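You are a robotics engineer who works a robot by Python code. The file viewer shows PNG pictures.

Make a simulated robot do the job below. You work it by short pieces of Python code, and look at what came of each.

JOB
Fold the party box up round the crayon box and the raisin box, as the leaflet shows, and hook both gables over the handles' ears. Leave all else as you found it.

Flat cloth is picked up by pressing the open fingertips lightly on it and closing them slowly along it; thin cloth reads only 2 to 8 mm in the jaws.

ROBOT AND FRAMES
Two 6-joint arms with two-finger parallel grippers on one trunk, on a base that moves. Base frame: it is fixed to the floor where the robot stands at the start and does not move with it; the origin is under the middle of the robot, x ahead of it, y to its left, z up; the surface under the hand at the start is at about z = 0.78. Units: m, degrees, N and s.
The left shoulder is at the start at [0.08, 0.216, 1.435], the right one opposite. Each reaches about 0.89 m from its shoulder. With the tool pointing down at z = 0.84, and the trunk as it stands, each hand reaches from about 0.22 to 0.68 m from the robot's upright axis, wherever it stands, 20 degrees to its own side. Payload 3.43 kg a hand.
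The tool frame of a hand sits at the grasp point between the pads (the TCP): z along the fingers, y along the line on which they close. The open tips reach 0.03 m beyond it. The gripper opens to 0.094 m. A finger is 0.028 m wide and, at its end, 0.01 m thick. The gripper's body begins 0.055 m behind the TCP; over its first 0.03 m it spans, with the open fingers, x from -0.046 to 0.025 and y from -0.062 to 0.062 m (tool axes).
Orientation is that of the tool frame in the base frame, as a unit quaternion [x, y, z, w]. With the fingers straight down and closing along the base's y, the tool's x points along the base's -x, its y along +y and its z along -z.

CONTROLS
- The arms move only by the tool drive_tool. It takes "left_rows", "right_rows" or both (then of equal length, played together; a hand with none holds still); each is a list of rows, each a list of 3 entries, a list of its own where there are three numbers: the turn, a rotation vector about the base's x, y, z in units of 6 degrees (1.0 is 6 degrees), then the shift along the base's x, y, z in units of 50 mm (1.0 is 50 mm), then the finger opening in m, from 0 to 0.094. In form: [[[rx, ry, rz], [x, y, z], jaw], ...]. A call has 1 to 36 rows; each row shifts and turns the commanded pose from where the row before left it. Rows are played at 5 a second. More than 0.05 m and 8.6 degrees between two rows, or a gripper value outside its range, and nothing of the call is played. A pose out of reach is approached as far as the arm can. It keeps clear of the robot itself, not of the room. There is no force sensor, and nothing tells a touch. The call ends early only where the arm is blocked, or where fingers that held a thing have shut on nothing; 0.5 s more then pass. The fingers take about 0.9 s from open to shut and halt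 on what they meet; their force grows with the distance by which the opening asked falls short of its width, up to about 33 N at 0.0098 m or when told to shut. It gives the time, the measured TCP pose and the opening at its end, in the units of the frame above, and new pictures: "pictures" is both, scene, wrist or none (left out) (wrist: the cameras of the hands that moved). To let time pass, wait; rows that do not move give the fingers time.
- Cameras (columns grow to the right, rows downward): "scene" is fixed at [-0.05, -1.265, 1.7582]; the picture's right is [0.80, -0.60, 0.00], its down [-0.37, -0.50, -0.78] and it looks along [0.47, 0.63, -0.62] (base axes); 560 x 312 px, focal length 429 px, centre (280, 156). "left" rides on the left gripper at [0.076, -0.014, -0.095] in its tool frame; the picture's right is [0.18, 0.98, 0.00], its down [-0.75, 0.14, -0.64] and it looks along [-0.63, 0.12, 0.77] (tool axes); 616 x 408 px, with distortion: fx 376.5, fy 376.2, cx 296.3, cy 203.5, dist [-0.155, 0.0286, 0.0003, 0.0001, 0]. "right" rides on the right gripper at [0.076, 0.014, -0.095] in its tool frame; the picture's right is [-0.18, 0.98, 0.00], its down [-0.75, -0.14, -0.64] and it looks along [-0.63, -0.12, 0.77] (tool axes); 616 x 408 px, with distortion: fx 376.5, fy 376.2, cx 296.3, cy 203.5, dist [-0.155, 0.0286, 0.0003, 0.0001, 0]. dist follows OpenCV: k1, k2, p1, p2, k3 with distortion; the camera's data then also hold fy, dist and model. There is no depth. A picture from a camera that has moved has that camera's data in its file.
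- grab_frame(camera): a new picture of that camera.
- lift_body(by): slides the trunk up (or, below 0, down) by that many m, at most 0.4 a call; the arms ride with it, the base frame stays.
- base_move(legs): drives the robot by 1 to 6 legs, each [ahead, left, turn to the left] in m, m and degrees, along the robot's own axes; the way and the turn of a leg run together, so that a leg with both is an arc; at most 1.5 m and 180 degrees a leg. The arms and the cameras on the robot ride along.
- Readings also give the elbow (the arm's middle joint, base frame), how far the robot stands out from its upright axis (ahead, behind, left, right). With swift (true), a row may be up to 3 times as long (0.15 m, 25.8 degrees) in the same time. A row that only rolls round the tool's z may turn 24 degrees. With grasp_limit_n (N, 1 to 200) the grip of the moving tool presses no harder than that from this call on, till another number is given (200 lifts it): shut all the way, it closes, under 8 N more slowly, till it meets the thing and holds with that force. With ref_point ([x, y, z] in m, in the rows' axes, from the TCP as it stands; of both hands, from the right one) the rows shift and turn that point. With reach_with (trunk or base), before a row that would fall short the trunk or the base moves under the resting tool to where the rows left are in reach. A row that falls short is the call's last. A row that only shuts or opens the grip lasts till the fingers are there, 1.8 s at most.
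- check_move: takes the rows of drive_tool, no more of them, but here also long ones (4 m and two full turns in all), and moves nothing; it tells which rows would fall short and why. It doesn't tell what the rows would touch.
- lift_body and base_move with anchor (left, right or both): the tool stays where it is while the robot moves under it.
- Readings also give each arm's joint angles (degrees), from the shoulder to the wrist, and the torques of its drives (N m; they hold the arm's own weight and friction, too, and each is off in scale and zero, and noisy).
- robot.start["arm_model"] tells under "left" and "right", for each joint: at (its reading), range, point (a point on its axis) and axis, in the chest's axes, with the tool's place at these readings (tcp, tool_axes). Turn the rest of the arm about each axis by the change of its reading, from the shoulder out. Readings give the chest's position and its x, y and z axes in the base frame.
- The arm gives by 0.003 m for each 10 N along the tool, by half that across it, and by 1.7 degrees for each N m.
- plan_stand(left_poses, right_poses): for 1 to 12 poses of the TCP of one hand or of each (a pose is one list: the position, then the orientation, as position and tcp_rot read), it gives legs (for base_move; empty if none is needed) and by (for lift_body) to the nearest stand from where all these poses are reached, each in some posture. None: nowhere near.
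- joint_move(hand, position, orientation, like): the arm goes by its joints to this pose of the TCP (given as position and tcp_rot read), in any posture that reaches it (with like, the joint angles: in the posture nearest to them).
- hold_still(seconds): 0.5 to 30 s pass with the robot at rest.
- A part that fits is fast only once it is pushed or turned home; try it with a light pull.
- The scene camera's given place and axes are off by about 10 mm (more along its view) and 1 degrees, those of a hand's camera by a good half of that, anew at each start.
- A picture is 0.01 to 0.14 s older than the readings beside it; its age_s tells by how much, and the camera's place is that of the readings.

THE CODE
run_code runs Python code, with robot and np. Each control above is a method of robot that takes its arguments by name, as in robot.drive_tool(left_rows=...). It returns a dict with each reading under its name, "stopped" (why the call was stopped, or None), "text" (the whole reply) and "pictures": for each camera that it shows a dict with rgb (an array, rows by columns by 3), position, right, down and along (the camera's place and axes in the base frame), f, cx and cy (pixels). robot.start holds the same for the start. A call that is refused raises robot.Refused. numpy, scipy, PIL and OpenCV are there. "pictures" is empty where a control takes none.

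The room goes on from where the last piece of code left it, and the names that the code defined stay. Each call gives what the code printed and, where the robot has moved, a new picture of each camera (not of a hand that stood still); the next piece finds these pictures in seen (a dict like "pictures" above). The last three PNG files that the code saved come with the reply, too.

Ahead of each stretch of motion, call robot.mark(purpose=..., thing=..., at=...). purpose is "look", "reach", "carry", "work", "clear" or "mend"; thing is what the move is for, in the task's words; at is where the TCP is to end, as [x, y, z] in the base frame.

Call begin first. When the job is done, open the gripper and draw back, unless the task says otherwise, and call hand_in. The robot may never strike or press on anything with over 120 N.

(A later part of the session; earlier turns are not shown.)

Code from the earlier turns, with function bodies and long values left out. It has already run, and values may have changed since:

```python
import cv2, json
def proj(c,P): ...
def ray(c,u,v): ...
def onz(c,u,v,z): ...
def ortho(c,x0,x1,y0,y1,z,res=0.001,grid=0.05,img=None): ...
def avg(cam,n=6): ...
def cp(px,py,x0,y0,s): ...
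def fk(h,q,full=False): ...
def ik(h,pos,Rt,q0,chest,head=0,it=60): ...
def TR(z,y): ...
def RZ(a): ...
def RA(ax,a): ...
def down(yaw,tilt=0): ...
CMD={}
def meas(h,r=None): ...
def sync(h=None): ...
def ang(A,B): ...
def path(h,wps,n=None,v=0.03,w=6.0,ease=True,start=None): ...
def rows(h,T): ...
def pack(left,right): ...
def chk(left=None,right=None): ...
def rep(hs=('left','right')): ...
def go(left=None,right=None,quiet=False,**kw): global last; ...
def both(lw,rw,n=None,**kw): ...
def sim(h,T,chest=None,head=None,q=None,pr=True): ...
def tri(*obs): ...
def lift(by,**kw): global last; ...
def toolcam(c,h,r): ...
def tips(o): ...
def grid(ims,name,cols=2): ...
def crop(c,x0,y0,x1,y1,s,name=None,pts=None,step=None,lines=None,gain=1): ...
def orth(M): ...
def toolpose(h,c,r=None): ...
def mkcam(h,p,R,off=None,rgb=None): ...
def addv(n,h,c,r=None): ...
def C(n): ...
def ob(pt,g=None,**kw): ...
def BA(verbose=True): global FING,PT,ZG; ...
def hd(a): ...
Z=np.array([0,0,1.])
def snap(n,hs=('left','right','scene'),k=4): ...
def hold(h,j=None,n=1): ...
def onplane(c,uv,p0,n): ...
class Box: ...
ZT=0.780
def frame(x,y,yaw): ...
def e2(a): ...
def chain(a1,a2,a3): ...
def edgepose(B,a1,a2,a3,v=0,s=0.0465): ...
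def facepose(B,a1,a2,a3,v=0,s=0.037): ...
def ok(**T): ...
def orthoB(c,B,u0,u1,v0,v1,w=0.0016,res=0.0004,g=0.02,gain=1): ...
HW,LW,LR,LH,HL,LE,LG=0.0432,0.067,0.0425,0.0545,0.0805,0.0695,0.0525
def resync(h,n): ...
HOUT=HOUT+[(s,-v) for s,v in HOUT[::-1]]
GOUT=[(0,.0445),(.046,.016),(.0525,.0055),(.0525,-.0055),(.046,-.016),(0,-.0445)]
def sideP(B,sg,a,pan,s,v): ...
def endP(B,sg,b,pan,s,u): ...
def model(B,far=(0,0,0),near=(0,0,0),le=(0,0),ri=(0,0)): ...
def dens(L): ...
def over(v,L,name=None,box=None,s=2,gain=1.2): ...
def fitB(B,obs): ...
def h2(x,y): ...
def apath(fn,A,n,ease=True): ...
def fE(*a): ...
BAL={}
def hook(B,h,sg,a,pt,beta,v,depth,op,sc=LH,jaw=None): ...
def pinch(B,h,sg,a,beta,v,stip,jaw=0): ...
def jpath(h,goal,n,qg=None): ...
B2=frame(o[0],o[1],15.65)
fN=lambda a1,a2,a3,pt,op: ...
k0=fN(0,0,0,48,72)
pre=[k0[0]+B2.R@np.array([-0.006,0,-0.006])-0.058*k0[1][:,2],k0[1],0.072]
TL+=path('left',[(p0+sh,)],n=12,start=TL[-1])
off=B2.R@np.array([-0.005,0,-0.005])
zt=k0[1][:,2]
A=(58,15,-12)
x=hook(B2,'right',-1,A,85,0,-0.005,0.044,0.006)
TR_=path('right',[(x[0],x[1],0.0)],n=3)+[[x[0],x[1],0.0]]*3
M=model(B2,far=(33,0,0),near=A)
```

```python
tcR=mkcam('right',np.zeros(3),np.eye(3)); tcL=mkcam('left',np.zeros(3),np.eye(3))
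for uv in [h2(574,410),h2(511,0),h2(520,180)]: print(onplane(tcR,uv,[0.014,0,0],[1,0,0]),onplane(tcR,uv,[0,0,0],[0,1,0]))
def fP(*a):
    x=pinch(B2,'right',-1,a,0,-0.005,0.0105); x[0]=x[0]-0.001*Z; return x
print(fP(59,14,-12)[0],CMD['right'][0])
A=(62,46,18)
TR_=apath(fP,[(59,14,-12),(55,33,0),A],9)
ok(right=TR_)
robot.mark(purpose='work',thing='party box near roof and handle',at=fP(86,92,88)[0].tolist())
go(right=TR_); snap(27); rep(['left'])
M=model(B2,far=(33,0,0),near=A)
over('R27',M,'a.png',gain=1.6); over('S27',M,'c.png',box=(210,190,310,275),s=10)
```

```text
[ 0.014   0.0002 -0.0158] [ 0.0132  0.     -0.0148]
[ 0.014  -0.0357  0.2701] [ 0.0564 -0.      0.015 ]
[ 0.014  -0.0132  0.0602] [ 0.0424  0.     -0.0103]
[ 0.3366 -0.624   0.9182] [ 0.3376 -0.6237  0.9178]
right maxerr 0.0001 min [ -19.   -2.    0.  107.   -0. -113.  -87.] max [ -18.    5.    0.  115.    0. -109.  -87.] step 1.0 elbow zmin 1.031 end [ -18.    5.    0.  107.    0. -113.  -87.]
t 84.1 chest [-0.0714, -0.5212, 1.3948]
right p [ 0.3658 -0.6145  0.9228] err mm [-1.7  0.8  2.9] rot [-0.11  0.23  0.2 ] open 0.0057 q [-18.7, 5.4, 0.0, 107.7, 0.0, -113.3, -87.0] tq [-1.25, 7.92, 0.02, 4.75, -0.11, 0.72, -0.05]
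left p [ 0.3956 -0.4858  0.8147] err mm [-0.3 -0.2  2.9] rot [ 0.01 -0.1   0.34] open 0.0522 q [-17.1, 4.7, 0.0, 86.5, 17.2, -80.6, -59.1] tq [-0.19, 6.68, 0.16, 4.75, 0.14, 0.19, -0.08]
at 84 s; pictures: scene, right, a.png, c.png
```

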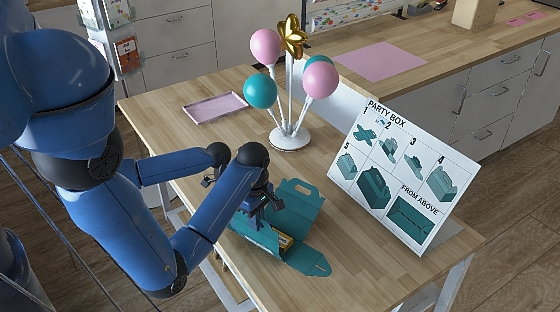

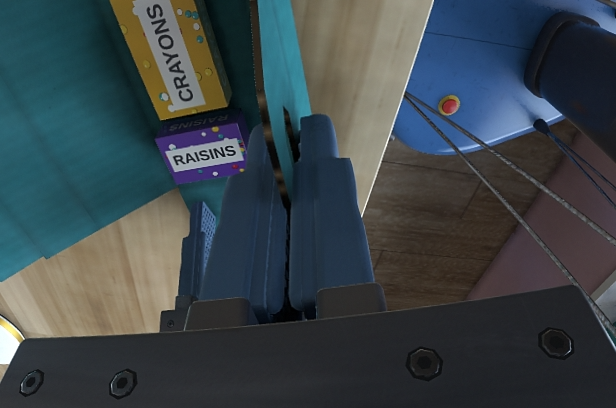

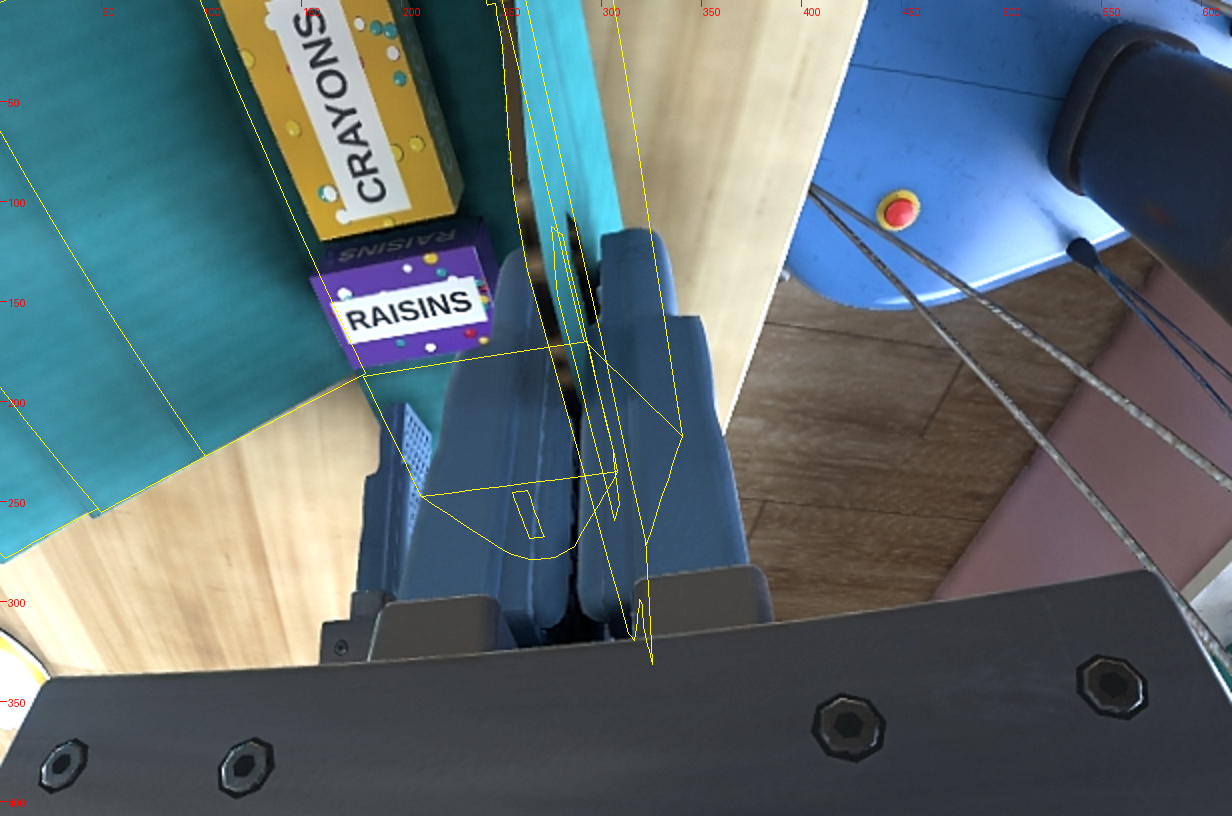

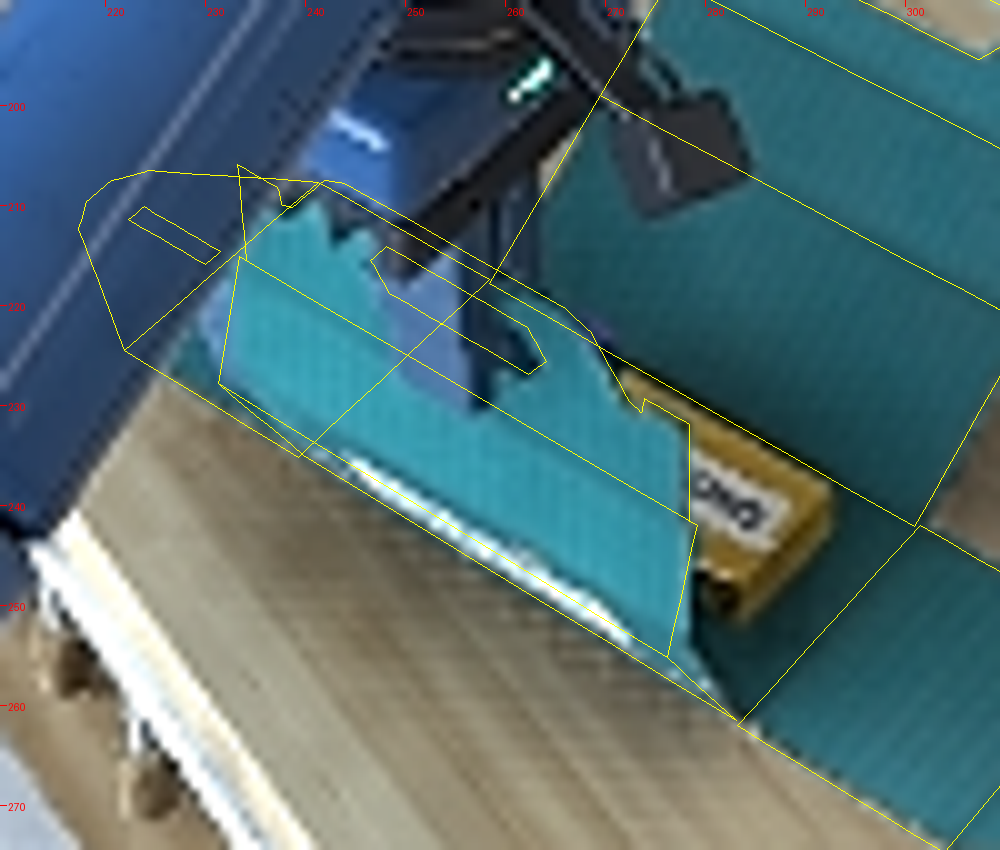

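```python
A2=(86,97,93)
TR_=apath(fP,[A,(74,68,52),A2],12); A=A2
ok(right=TR_)
go(right=TR_); snap(28); rep(['left'])
M=model(B2,far=(33,0,0),near=A)
over('R28',M,'a.png',gain=1.6); over('S28',M,'c.png',box=(220,180,330,275),s=10); over('L28',M,'b.png')
```

```text
right maxerr 0.0001 min [ -18.    6.    0.   91.    0. -112.  -87.] max [ -18.   13.    0.  106.    0. -104.  -87.] step 2.0 elbow zmin 1.038 end [ -18.   13.    0.   91.    0. -104.  -87.]
t 86.9 chest [-0.0716, -0.5215, 1.3955]
right p [ 0.4211 -0.5989  0.8875] err mm [-0.4  1.3  2.6] rot [-0.02  0.16  0.2 ] open 0.0057 q [-18.3, 12.8, 0.0, 91.4, 0.0, -104.4, -87.3] tq [-1.25, 11.1, -0.12, 6.08, -0.06, 0.26, -0.06]
left p [ 0.3956 -0.4858  0.8147] err mm [-0.3 -0.2  2.9] rot [ 0.01 -0.1   0.34] open 0.0522 q [-17.1, 4.7, 0.0, 86.6, 17.2, -80.7, -59.1] tq [-0.39, 6.96, 0.13, 4.51, 0.04, 0.39, -0.06]
at 87 s; pictures: scene, right, a.png, c.png, b.png
```

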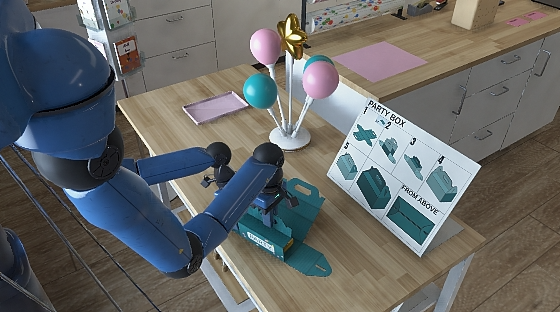

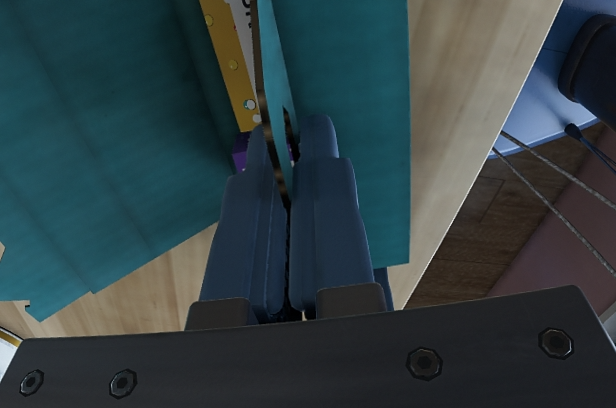

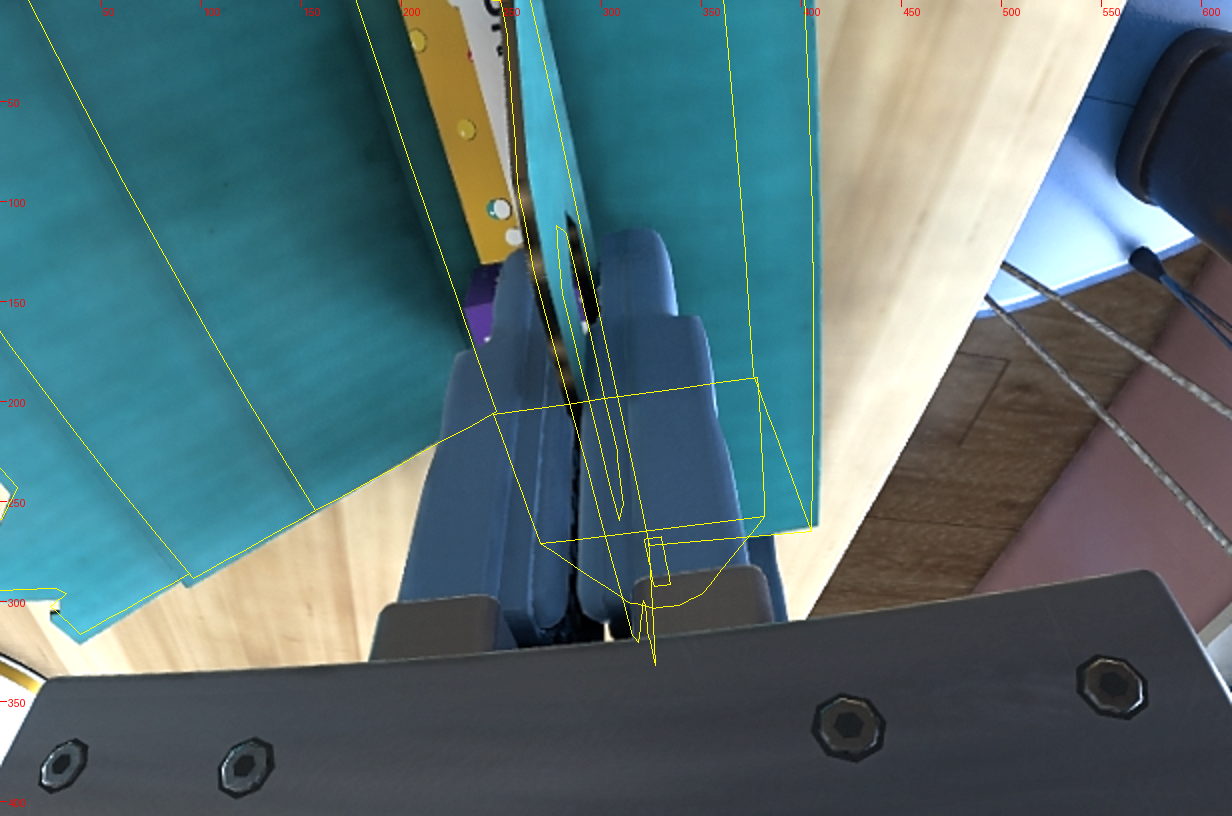

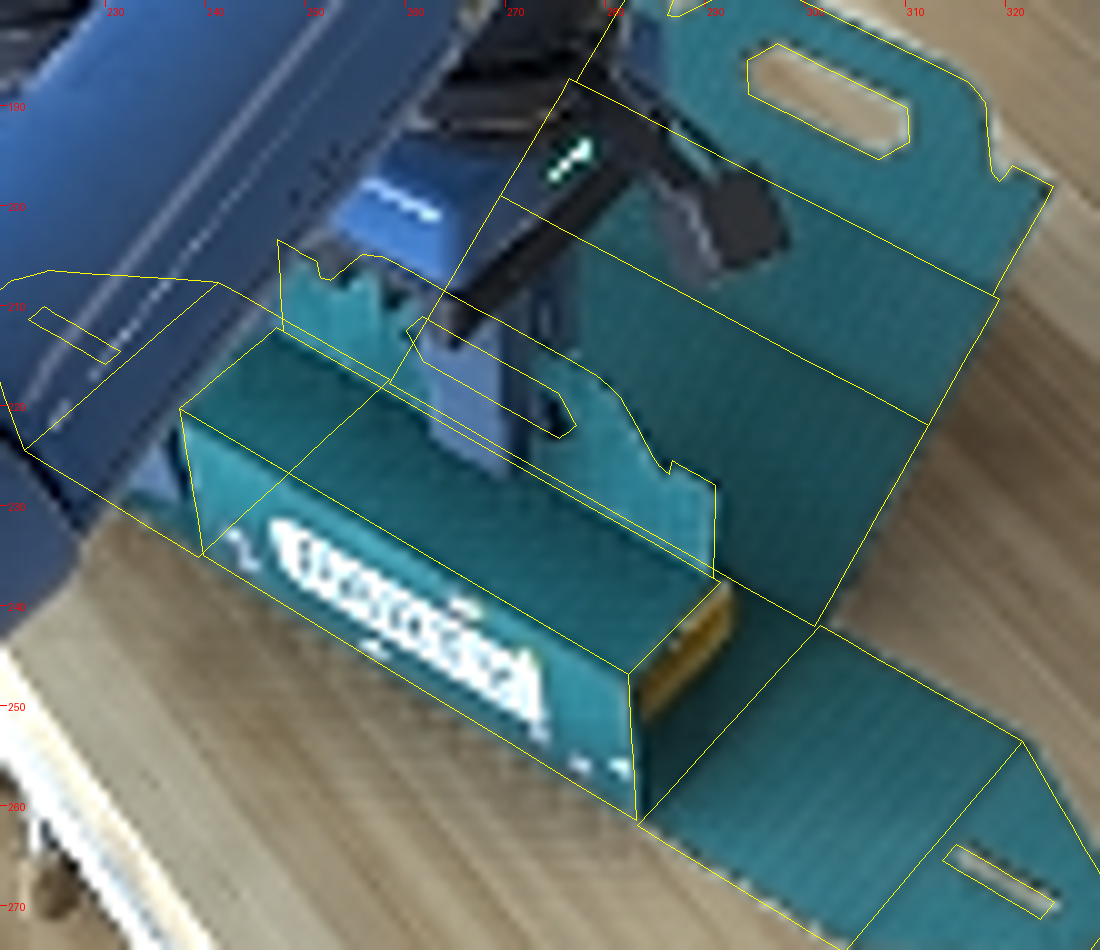

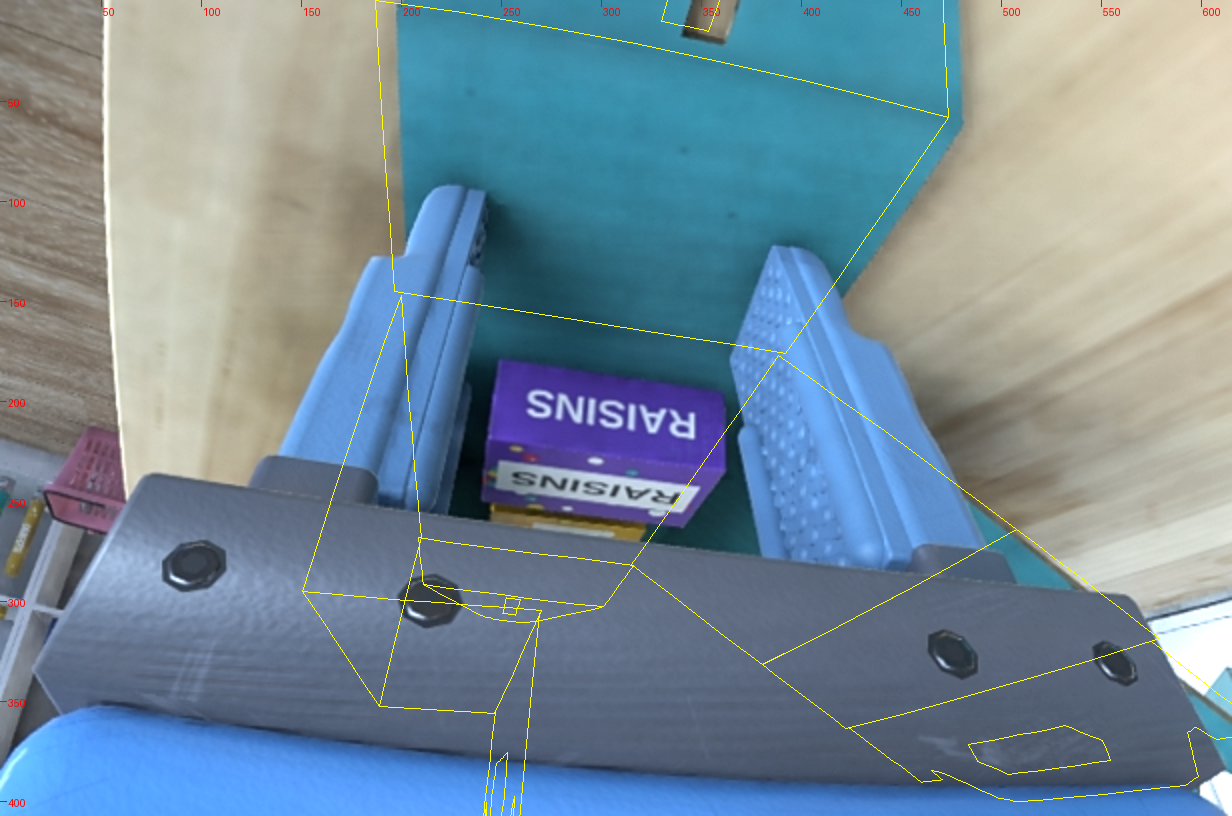

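```python
from scipy.spatial import cKDTree
def boxpts(lo,hi,d=0.003):
    ax=[np.linspace(l,h,max(2,int(np.ceil((h-l)/d))+1)) for l,h in zip(lo,hi)]
    G=np.stack(np.meshgrid(*ax,indexing='ij'),-1); m=np.ones(G.shape[:3],bool); m[1:-1,1:-1,1:-1]=False; return G[m]
_body=np.vstack([boxpts([-.046,-.062,-.125],[.027,.062,-.055],.006),boxpts([.06,-.035,-.135],[.105,.035,-.08],.006)]+[np.array([[.043*np.cos(a),.043*np.sin(a),z] for a in np.linspace(0,6.28,30) for z in np.linspace(-.25,-.125,15)])])
_fing=np.vstack([boxpts([-.014,0,0],[.014,.011,.03]),boxpts([-.014,-.002,-.055],[.014,.017,0.003])])
def hand(x,op=None,part='all'):
    o=(x[2] if op is None else op)/2; f=_fing+[0,o,0]; P={'all':[f,f*[1,-1,1],_body],'+':[f],'-':[f*[1,-1,1]],'body':[_body]}[part]
    return x[0]+np.vstack(P)@x[1].T
def fill(poly,hole=None,d=0.002):
    poly=np.array(poly,np.float32)*1000; lo,hi=poly.min(0),poly.max(0); out=[]
    for s in np.linspace(lo[0],hi[0],int((hi[0]-lo[0])/d/1000)+2):
        for v in np.linspace(lo[1],hi[1],int((hi[1]-lo[1])/d/1000)+2):
            if cv2.pointPolygonTest(poly,(float(s),float(v)),True)>=-0.3: out.append((s/1000,v/1000))
    return np.array(out)
def rect(l,w): return [(0,w),(l,w),(l,-w),(0,-w)]
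_F=[fill(rect(LW,.0795)),fill(rect(LR,.0795)),fill(HOUT)]; _G=[fill(rect(LE,.0445)),fill(GOUT)]
def cloud(fn,B,sg,a,F):
    out=[]
    for pan,f in enumerate(F):
        o=fn(B,sg,a,pan,0,0); out.append(o+np.outer(f[:,0],fn(B,sg,a,pan,1,0)-o)+np.outer(f[:,1],fn(B,sg,a,pan,0,1)-o))
    return np.vstack(out)
def sideC(B,sg,a): return cloud(sideP,B,sg,a,_F)
def endC(B,sg,b): return cloud(endP,B,sg,b,_G)
def gap(P,Q): return round(1000*cKDTree(P).query(Q)[0].min())
def balgap(P): return round(1000*(min(np.linalg.norm(P-b,axis=1).min() for b in BAL.values())-0.06))
o=B2.P(0.0025,-0.0005,0); BL=frame(o[0],o[1],15.65)
BE,VT,ST=55,0.030,0.019
fF=lambda a1,a2,a3,dp,op: hook(BL,'left',1,(a1,a2,a3),90,BE,VT,dp/1000,op/1000,sc=0.048)
k0=fF(33,0,0,26,82); uo=BL.R[:,0]; vo=BL.R[:,1]
k1=k0[0]+0.013*uo
TL=path('left',[(CMD['left'][0]+0.025*Z+0.004*vo,down(-74.35,24),0.054),(BL.P(0.07,0.125,0.10),down(-74.35,45),0.07),(k1+0.045*vo+0.025*Z,k0[1],0.082),(k1,k0[1],0.082)],v=0.025)
cl=np.vstack([sideC(BL,1,(33,0,0)),sideC(BL,-1,A)]); HR=hand(CMD['right'],0.006)
print([(gap(hand(x),cl),gap(hand(x),HR),balgap(hand(x)),round(1000*(hand(x)[:,2].min()-ZT))) for x in TL])
AF=(70,9,-4)
T2=apath(fF,[(33,0,0,26,82),(45,4,-2,26,60),AF+(29,22)],14)
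print([(gap(hand(x),HR),balgap(hand(x))) for x in T2])
ok(left=TL+T2[:36-len(TL)])
for a in [(72,12,-6),(66,40,16),(62,100,72),(75,105,90)]:
    x=pinch(BL,'left',1,a,BE,VT,ST); print(a,chain(*a),gap(hand(x,0.006),HR),gap(sideC(BL,1,a),HR))
```

```text
[(12, 65, 213, 11), (14, 65, 211, 25), (19, 68, 202, 37), (17, 76, 181, 51), (22, 85, 157, 62), (33, 86, 133, 69), (23, 81, 110, 70), (8, 76, 83, 71), (14, 76, 62, 66), (24, 77, 53, 61), (17, 71, 51, 54), (10, 57, 53, 45), (4, 47, 59, 37)]
[(37, 72), (36, 73), (34, 75), (33, 78), (32, 82), (32, 87), (31, 93), (25, 100), (20, 107), (16, 114), (13, 120), (11, 127), (10, 132), (9, 136)]
left maxerr 0.0001 min [-16.   3.   0.  45.  19. -83. -92.] max [  1.  29.   0.  93.  58. -65. -60.] step 8.0 elbow zmin 1.036 end [ -8.  12.   0.  83.  52. -74. -72.]
(72, 12, -6) (array([0.0639, 0.0645]), array([0.0683, 0.1068]), 90) 7 14
(66, 40, 16) (array([0.0705, 0.062 ]), array([0.0587, 0.1029]), 90) 11 5
(62, 100, 72) (array([0.0747, 0.06  ]), array([0.0342, 0.0731]), 90) 15 22
(75, 105, 90) (array([0.0605, 0.0655]), array([0.018 , 0.0655]), 90) 12 6
at 87 s; pictures: scene
```

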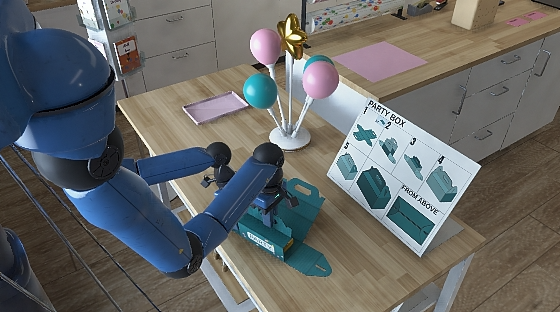

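```python
AN=(82,99,99)
TR_=apath(fP,[A,(84,98,96),AN],6); HR=hand(TR_[-1],0.006)
k0=fF(33,0,0,23,86); k1=k0[0]+0.011*uo
TL=path('left',[(CMD['left'][0]+0.025*Z+0.004*vo,down(-74.35,24),0.056),(BL.P(0.07,0.13,0.105),down(-74.35,45),0.08),(k1+0.045*vo+0.025*Z,k0[1],0.086),(k1,k0[1],0.086)],v=0.02)
print([(gap(hand(x),cl),gap(hand(x),HR),balgap(hand(x)),round(1000*(hand(x)[:,2].min()-ZT))) for x in TL])
ok(left=TL,right=TR_)
robot.mark(purpose='reach',thing='party box far handle',at=k1.tolist())
go(left=TL,right=TR_); snap(29)
M=model(B2,far=(33,0,0),near=AN)
over('R29',M,'a.png',gain=1.6); over('L29',model(BL,far=(33,0,0),near=AN),'b.png')
```

```text
[(12, 64, 213, 8), (13, 63, 212, 20), (15, 64, 208, 30), (20, 70, 197, 42), (20, 78, 179, 55), (24, 87, 158, 65), (29, 92, 139, 73), (35, 90, 123, 74), (23, 87, 103, 75), (12, 85, 82, 74), (14, 86, 66, 69), (21, 86, 58, 65), (18, 83, 55, 61), (12, 74, 55, 54), (10, 65, 58, 46), (6, 59, 62, 40)]
left maxerr 0.0000 min [-16.   3.   0.  48.  19. -83. -91.] max [  1.  28.   0.  93.  58. -66. -60.] step 7.0 elbow zmin 1.036 end [ -4.  28.   0.  48.  58. -66. -91.]
right maxerr 0.0001 min [ -18.    7.    0.   92.   -0. -103.  -87.] max [-18.  12.   0.  98.  -0. -97. -87.] step 2.0 elbow zmin 1.040 end [-18.   7.   0.  98.  -0. -97. -87.]
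t 90.6 chest [-0.0698, -0.522, 1.3945]
left p [ 0.5515 -0.5016  0.8594] err mm [-0.2  0.8 -0.6] rot [0.4  0.02 0.14] open 0.0864 q [-4.3, 27.0, 0.0, 49.5, 57.1, -66.1, -90.1] tq [-0.04, 15.84, 0.63, 7.48, 0.77, 0.13, 0.09]
right p [ 0.4131 -0.602   0.8871] err mm [1.4 0.9 1.6] rot [-0.15  0.12  0.23] open 0.0057 q [-18.6, 6.9, 0.0, 99.0, -0.4, -98.1, -87.2] tq [-0.73, 8.61, -0.07, 6.26, -0.19, 0.17, -0.1]
at 91 s; pictures: scene, right, left, a.png, b.png
```

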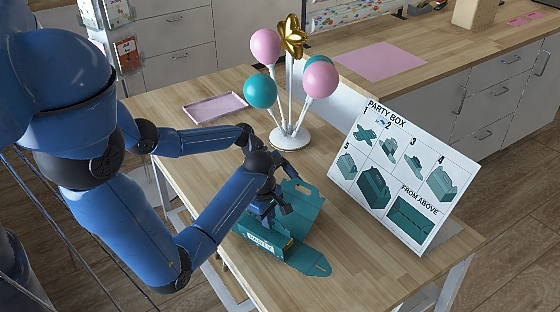

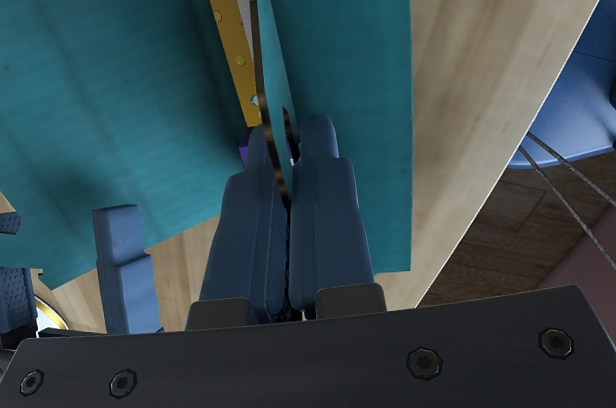

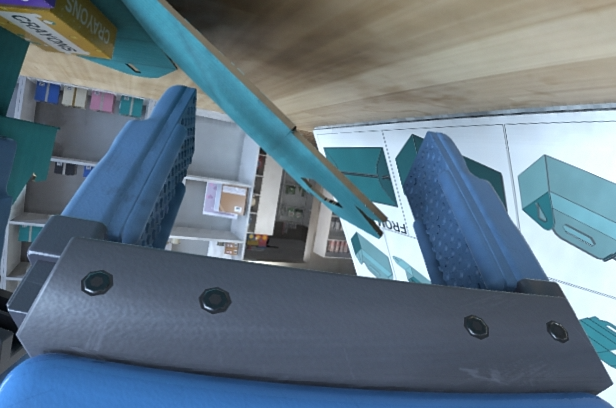

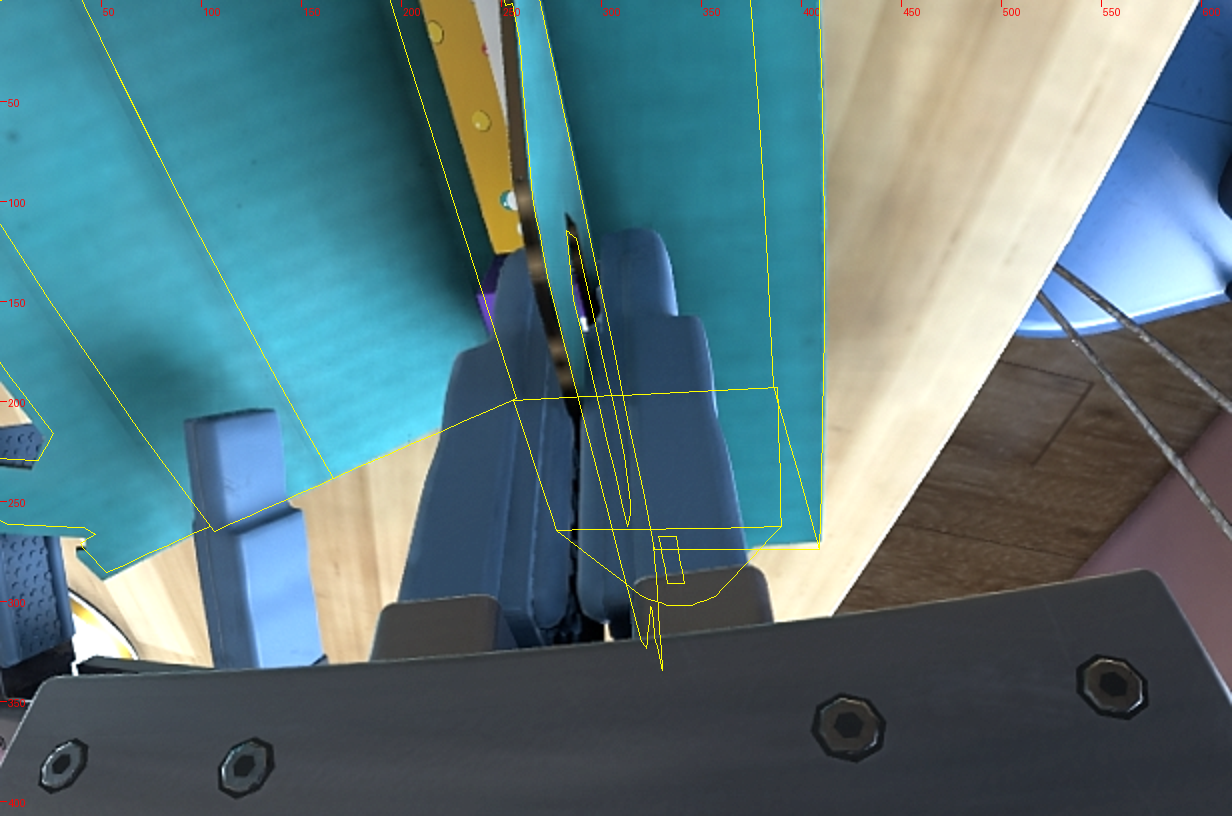

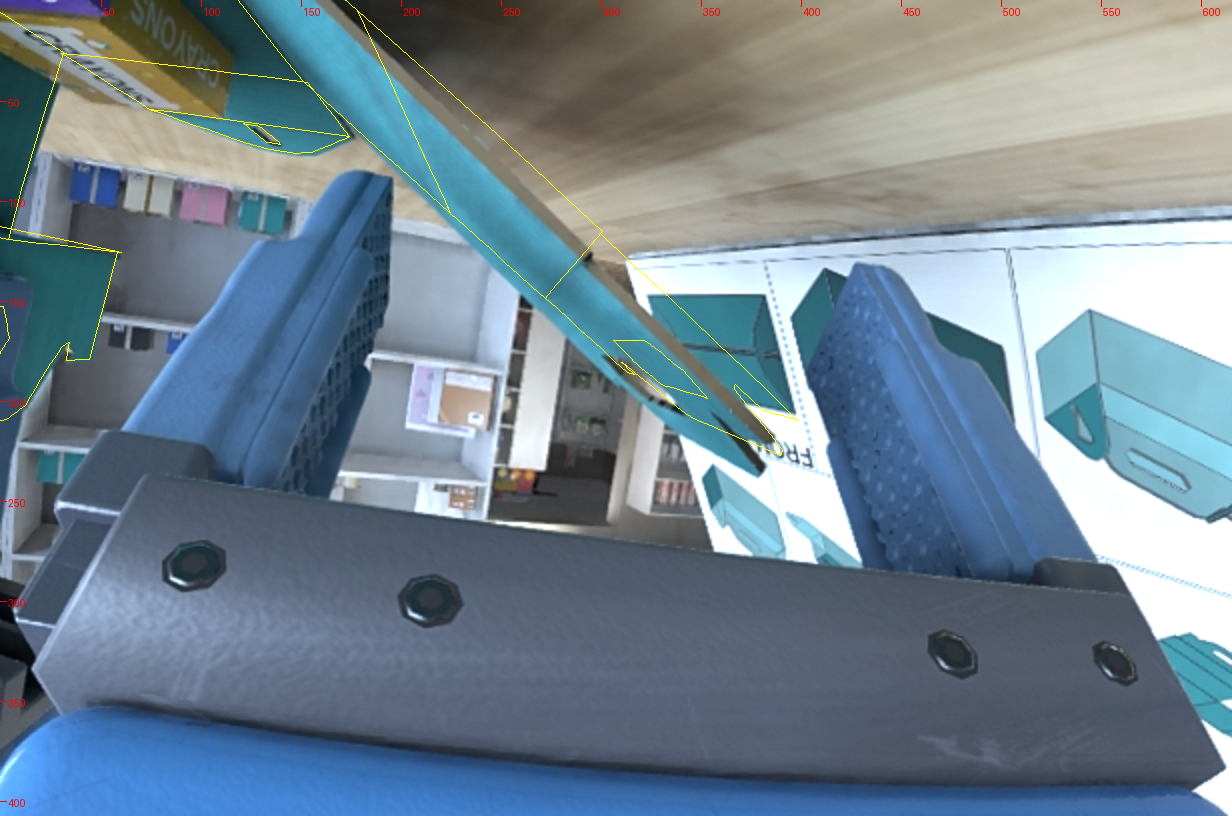

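```python
o=B2.P(0.001,0,0); BL=frame(o[0],o[1],15.65); BL.o[2]+=0.001
AF=(66,9,-4)
T2=path('left',[fF(34,0,0,24,84)],n=2,ease=False)+apath(fF,[(34,0,0,24,84),(45,4,-2,26,60),AF+(29,20)],15)
ok(left=T2)
robot.mark(purpose='work',thing='party box far wall',at=T2[-1][0].tolist())
go(left=T2); snap(30); rep(['right'])
M=model(B2,far=AF,near=AN)
over('R30',M,'a.png',gain=1.6); over('L30',M,'b.png')
```

```text
left maxerr 0.0001 min [ -7.  13.   0.  52.  52. -74. -89.] max [ -4.  26.   0.  81.  57. -67. -73.] step 3.0 elbow zmin 1.050 end [ -7.  13.   0.  81.  52. -74. -73.]
t 94.5 chest [-0.0699, -0.522, 1.3945]
left p [ 0.4913 -0.5201  0.9179] err mm [ 1.2 -1.  -1.3] rot [ 0.07  0.08 -0.02] open 0.02 q [-7.0, 13.3, 0.0, 80.7, 51.8, -74.4, -73.3] tq [0.56, 12.83, 0.25, 7.43, 1.01, 0.29, -0.04]
right p [ 0.413  -0.6021  0.8869] err mm [1.3 0.8 1.4] rot [-0.14  0.12  0.14] open 0.0056 q [-18.6, 6.8, 0.0, 99.0, -0.5, -98.0, -87.2] tq [-1.43, 8.5, -0.11, 6.41, -0.41, 0.05, -0.04]
at 94 s; pictures: scene, left, a.png, b.png
```

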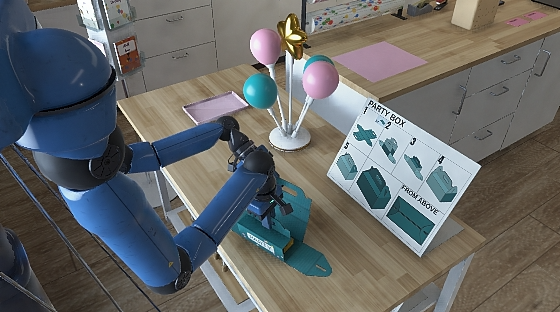

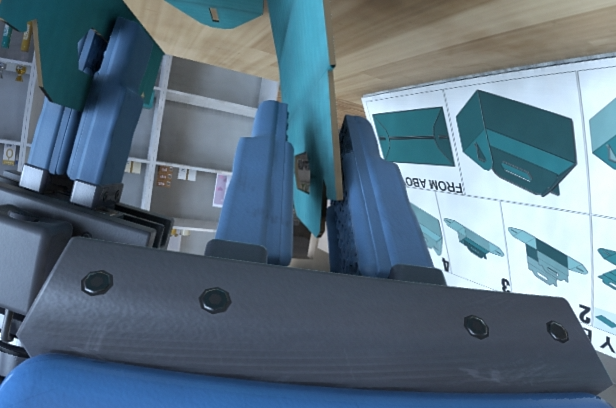

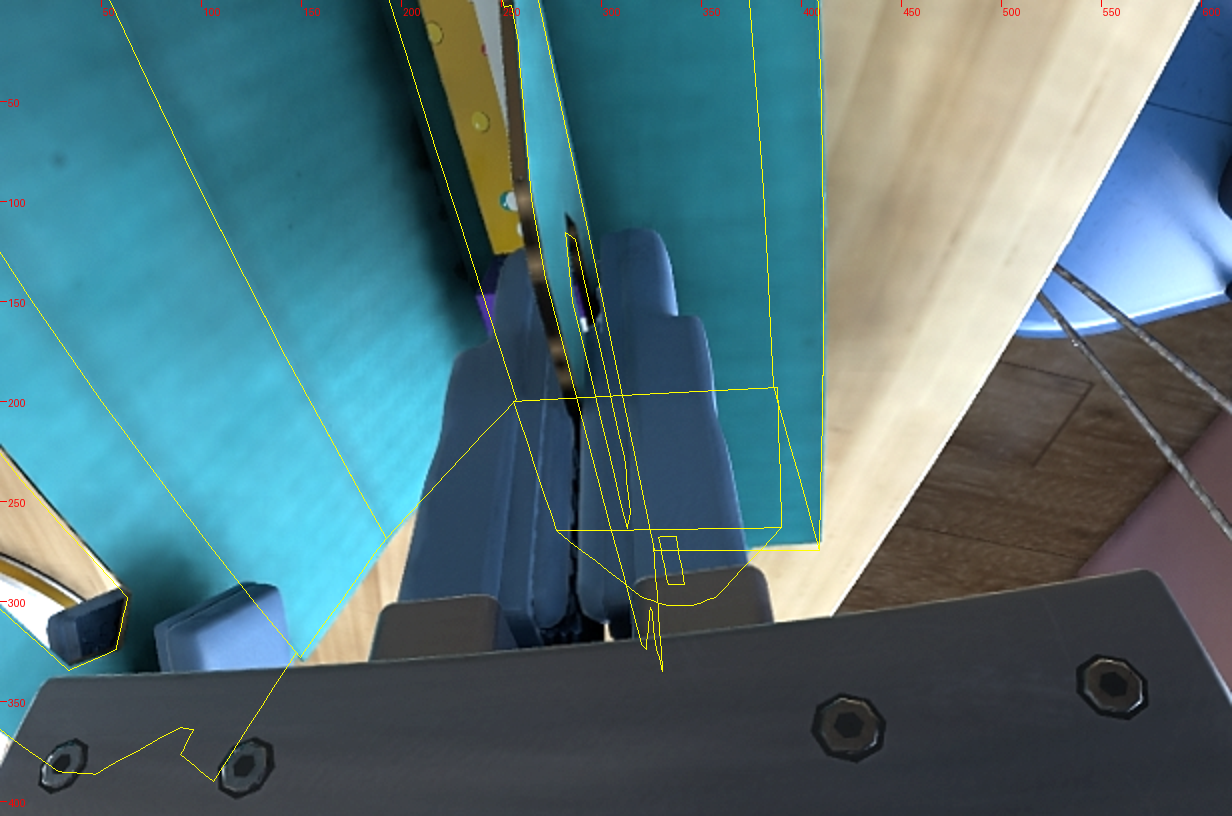

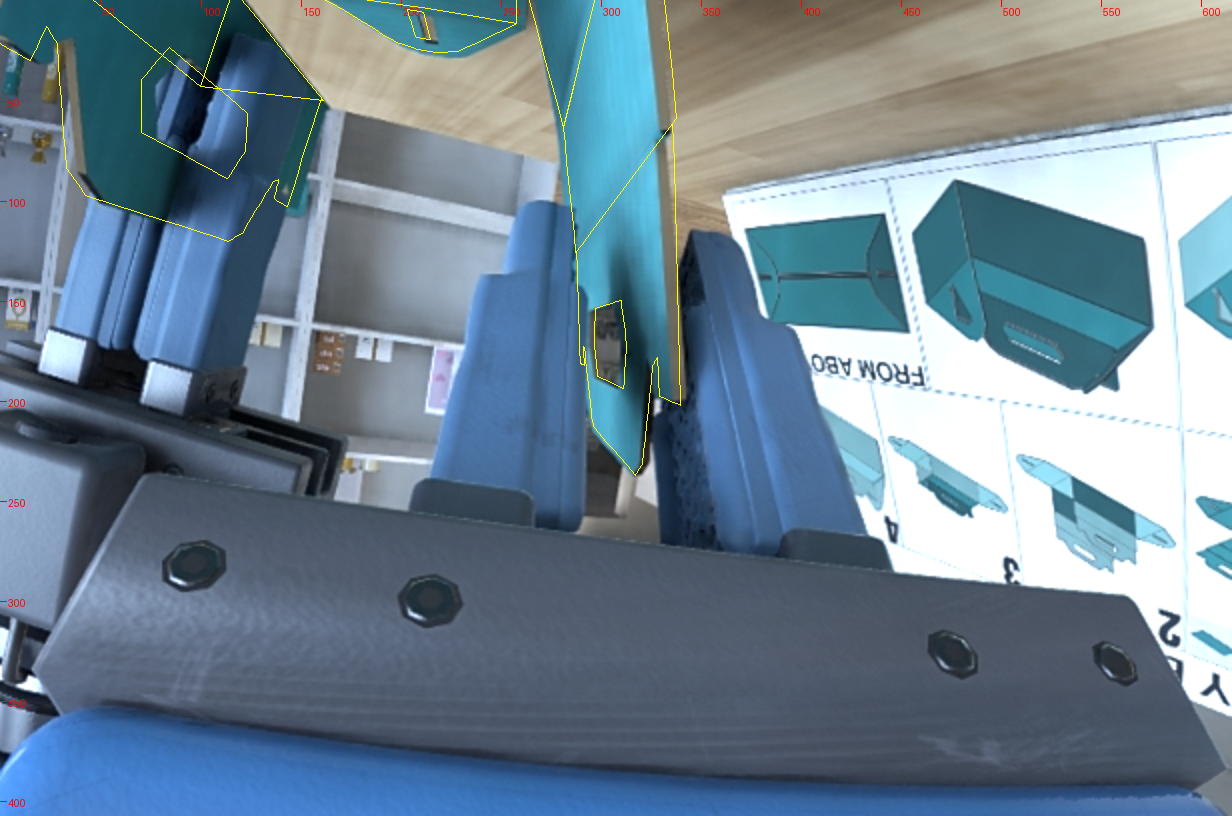

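```python
def fQ(*a): return pinch(BL,'left',1,a,BE,VT,ST)
x=fQ(62,15,-12)
TL=path('left',[(x[0],x[1],0)],n=4)+[x]*2
AF=(60,52,22)
TL+=apath(fQ,[(62,15,-12),(56,34,-2),AF],10)
print([gap(hand(x,0.006),HR) for x in TL])
ok(left=TL)
robot.mark(purpose='work',thing='party box far roof and handle',at=fQ(72,99,95)[0].tolist())
go(left=TL,grasp_limit_n=28); snap(31); rep(['right'])
M=model(B2,far=AF,near=AN)
over('R31',M,'a.png',gain=1.6); over('L31',M,'b.png')
```

```text
[31, 32, 32, 32, 32, 32, 32, 32, 32, 31, 29, 26, 25, 23, 22, 21]
left maxerr 0.0001 min [ -8.  10.   0.  80.  51. -75. -75.] max [ -7.  14.   0.  84.  52. -73. -72.] step 1.0 elbow zmin 1.044 end [ -8.  10.   0.  84.  51. -74. -72.]
t 98.0 chest [-0.0703, -0.5219, 1.3958]
left p [ 0.4721 -0.5259  0.9214] err mm [ 1.9 -1.2  6. ] rot [ 0.34 -0.83  0.3 ] open 0.0059 q [-8.1, 10.1, 0.0, 85.4, 51.0, -73.8, -71.8] tq [-0.82, 4.56, -0.07, 3.02, -0.69, -0.75, 0.23]
right p [ 0.4109 -0.6026  0.8883] err mm [-0.8  0.3  2.8] rot [-0.09  0.21  0.31] open 0.0056 q [-18.6, 6.8, 0.0, 98.9, -0.5, -98.0, -87.2] tq [-1.2, 8.76, -0.01, 6.35, -0.07, 0.06, -0.06]
at 98 s; pictures: scene, left, a.png, b.png
```

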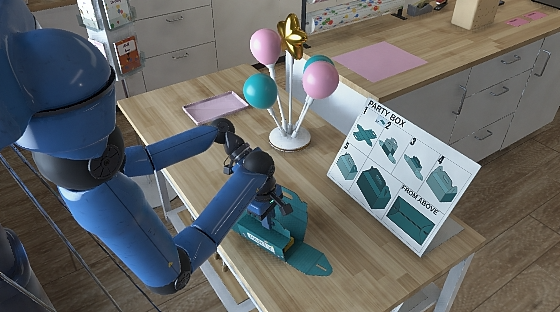

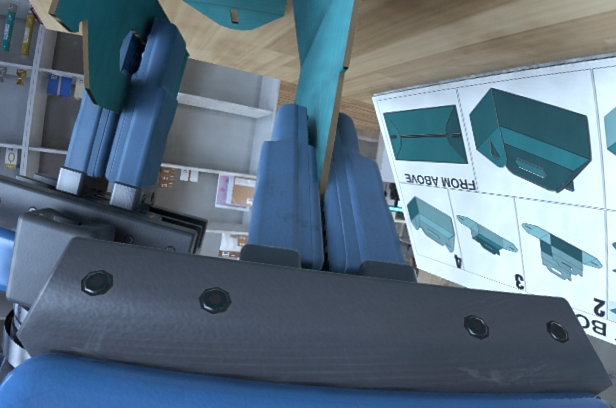

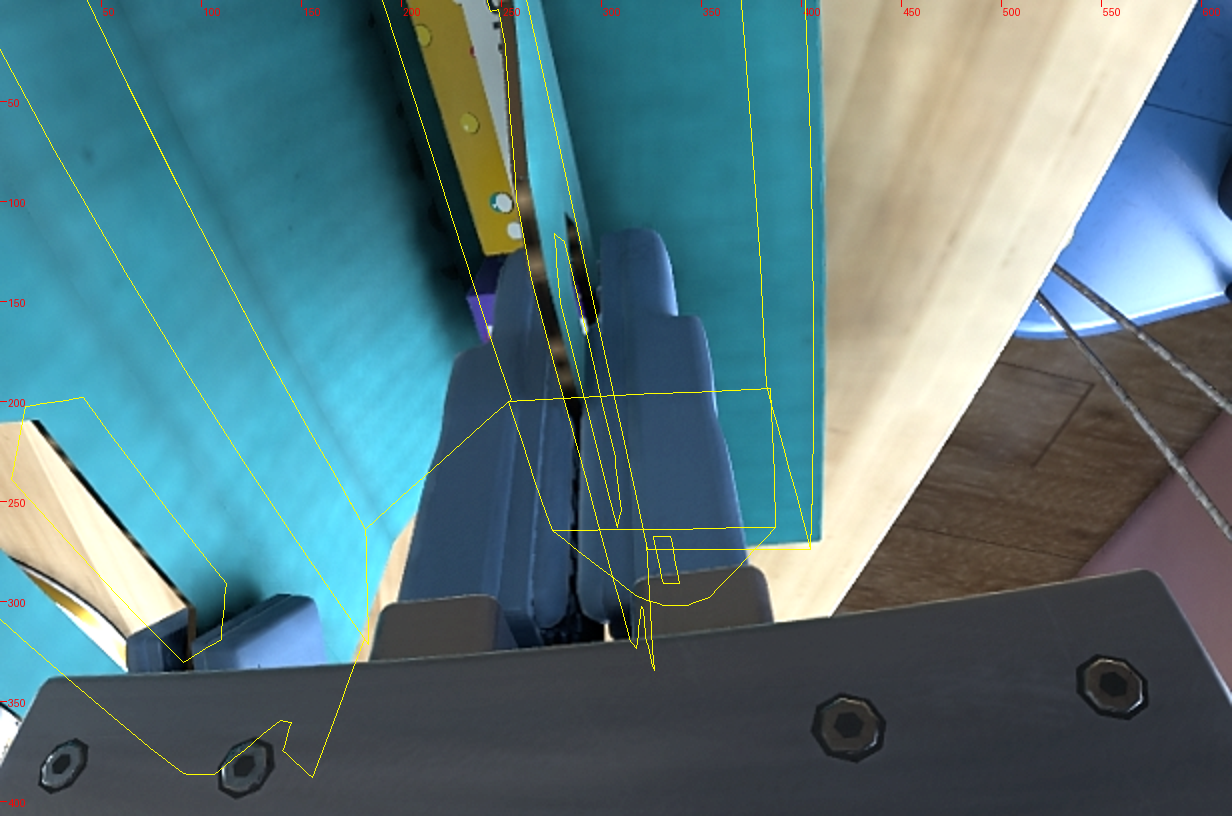

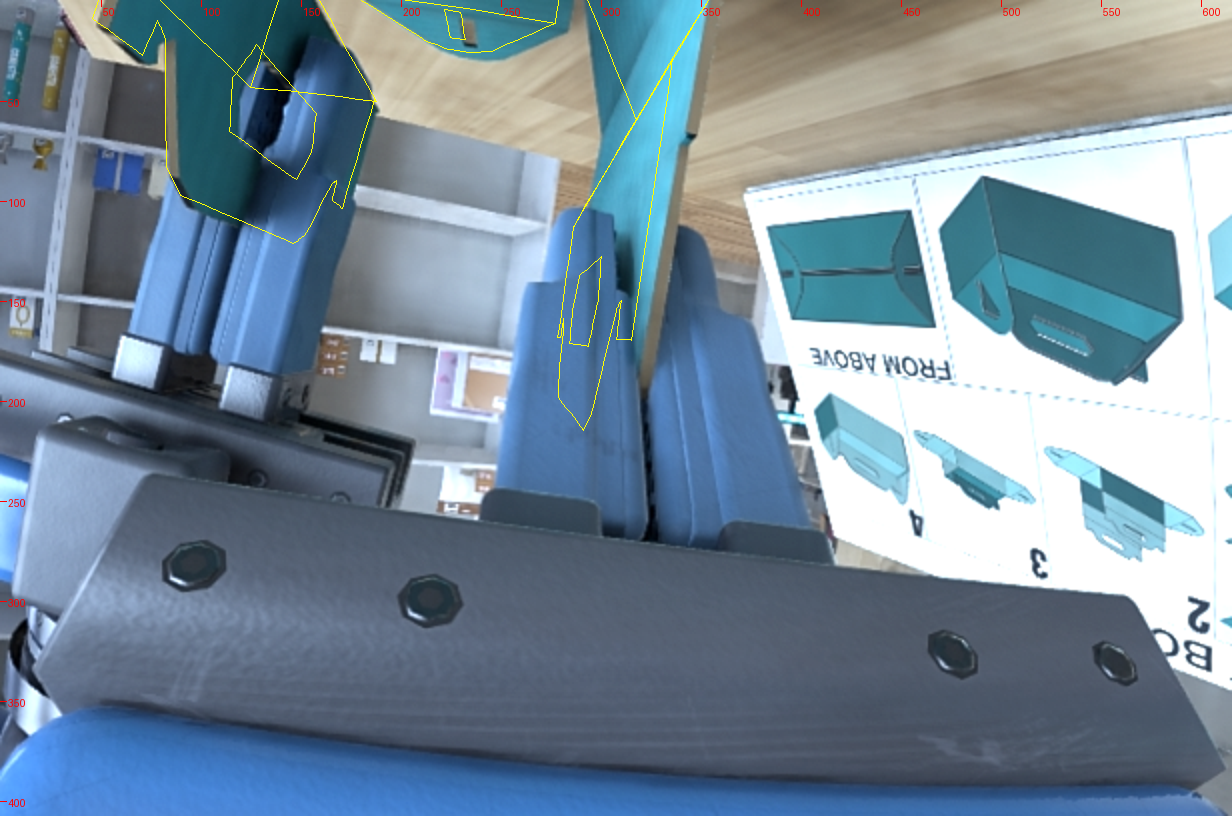

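```python
grid([crop(C('R30'),120,150,300,340,4,gain=1.5),crop(C('R31'),120,150,300,340,4,gain=1.5)],'a.png')
grid([crop(C('L30'),180,0,380,220,4,gain=1.3),crop(C('L31'),180,0,380,220,4,gain=1.3)],'b.png')
grid([crop(C('S30'),260,175,340,285,9,gain=1.5),crop(C('S31'),260,175,340,285,9,gain=1.5)],'c.png')
```

```text
at 98 s; pictures: a.png, b.png, c.png
```

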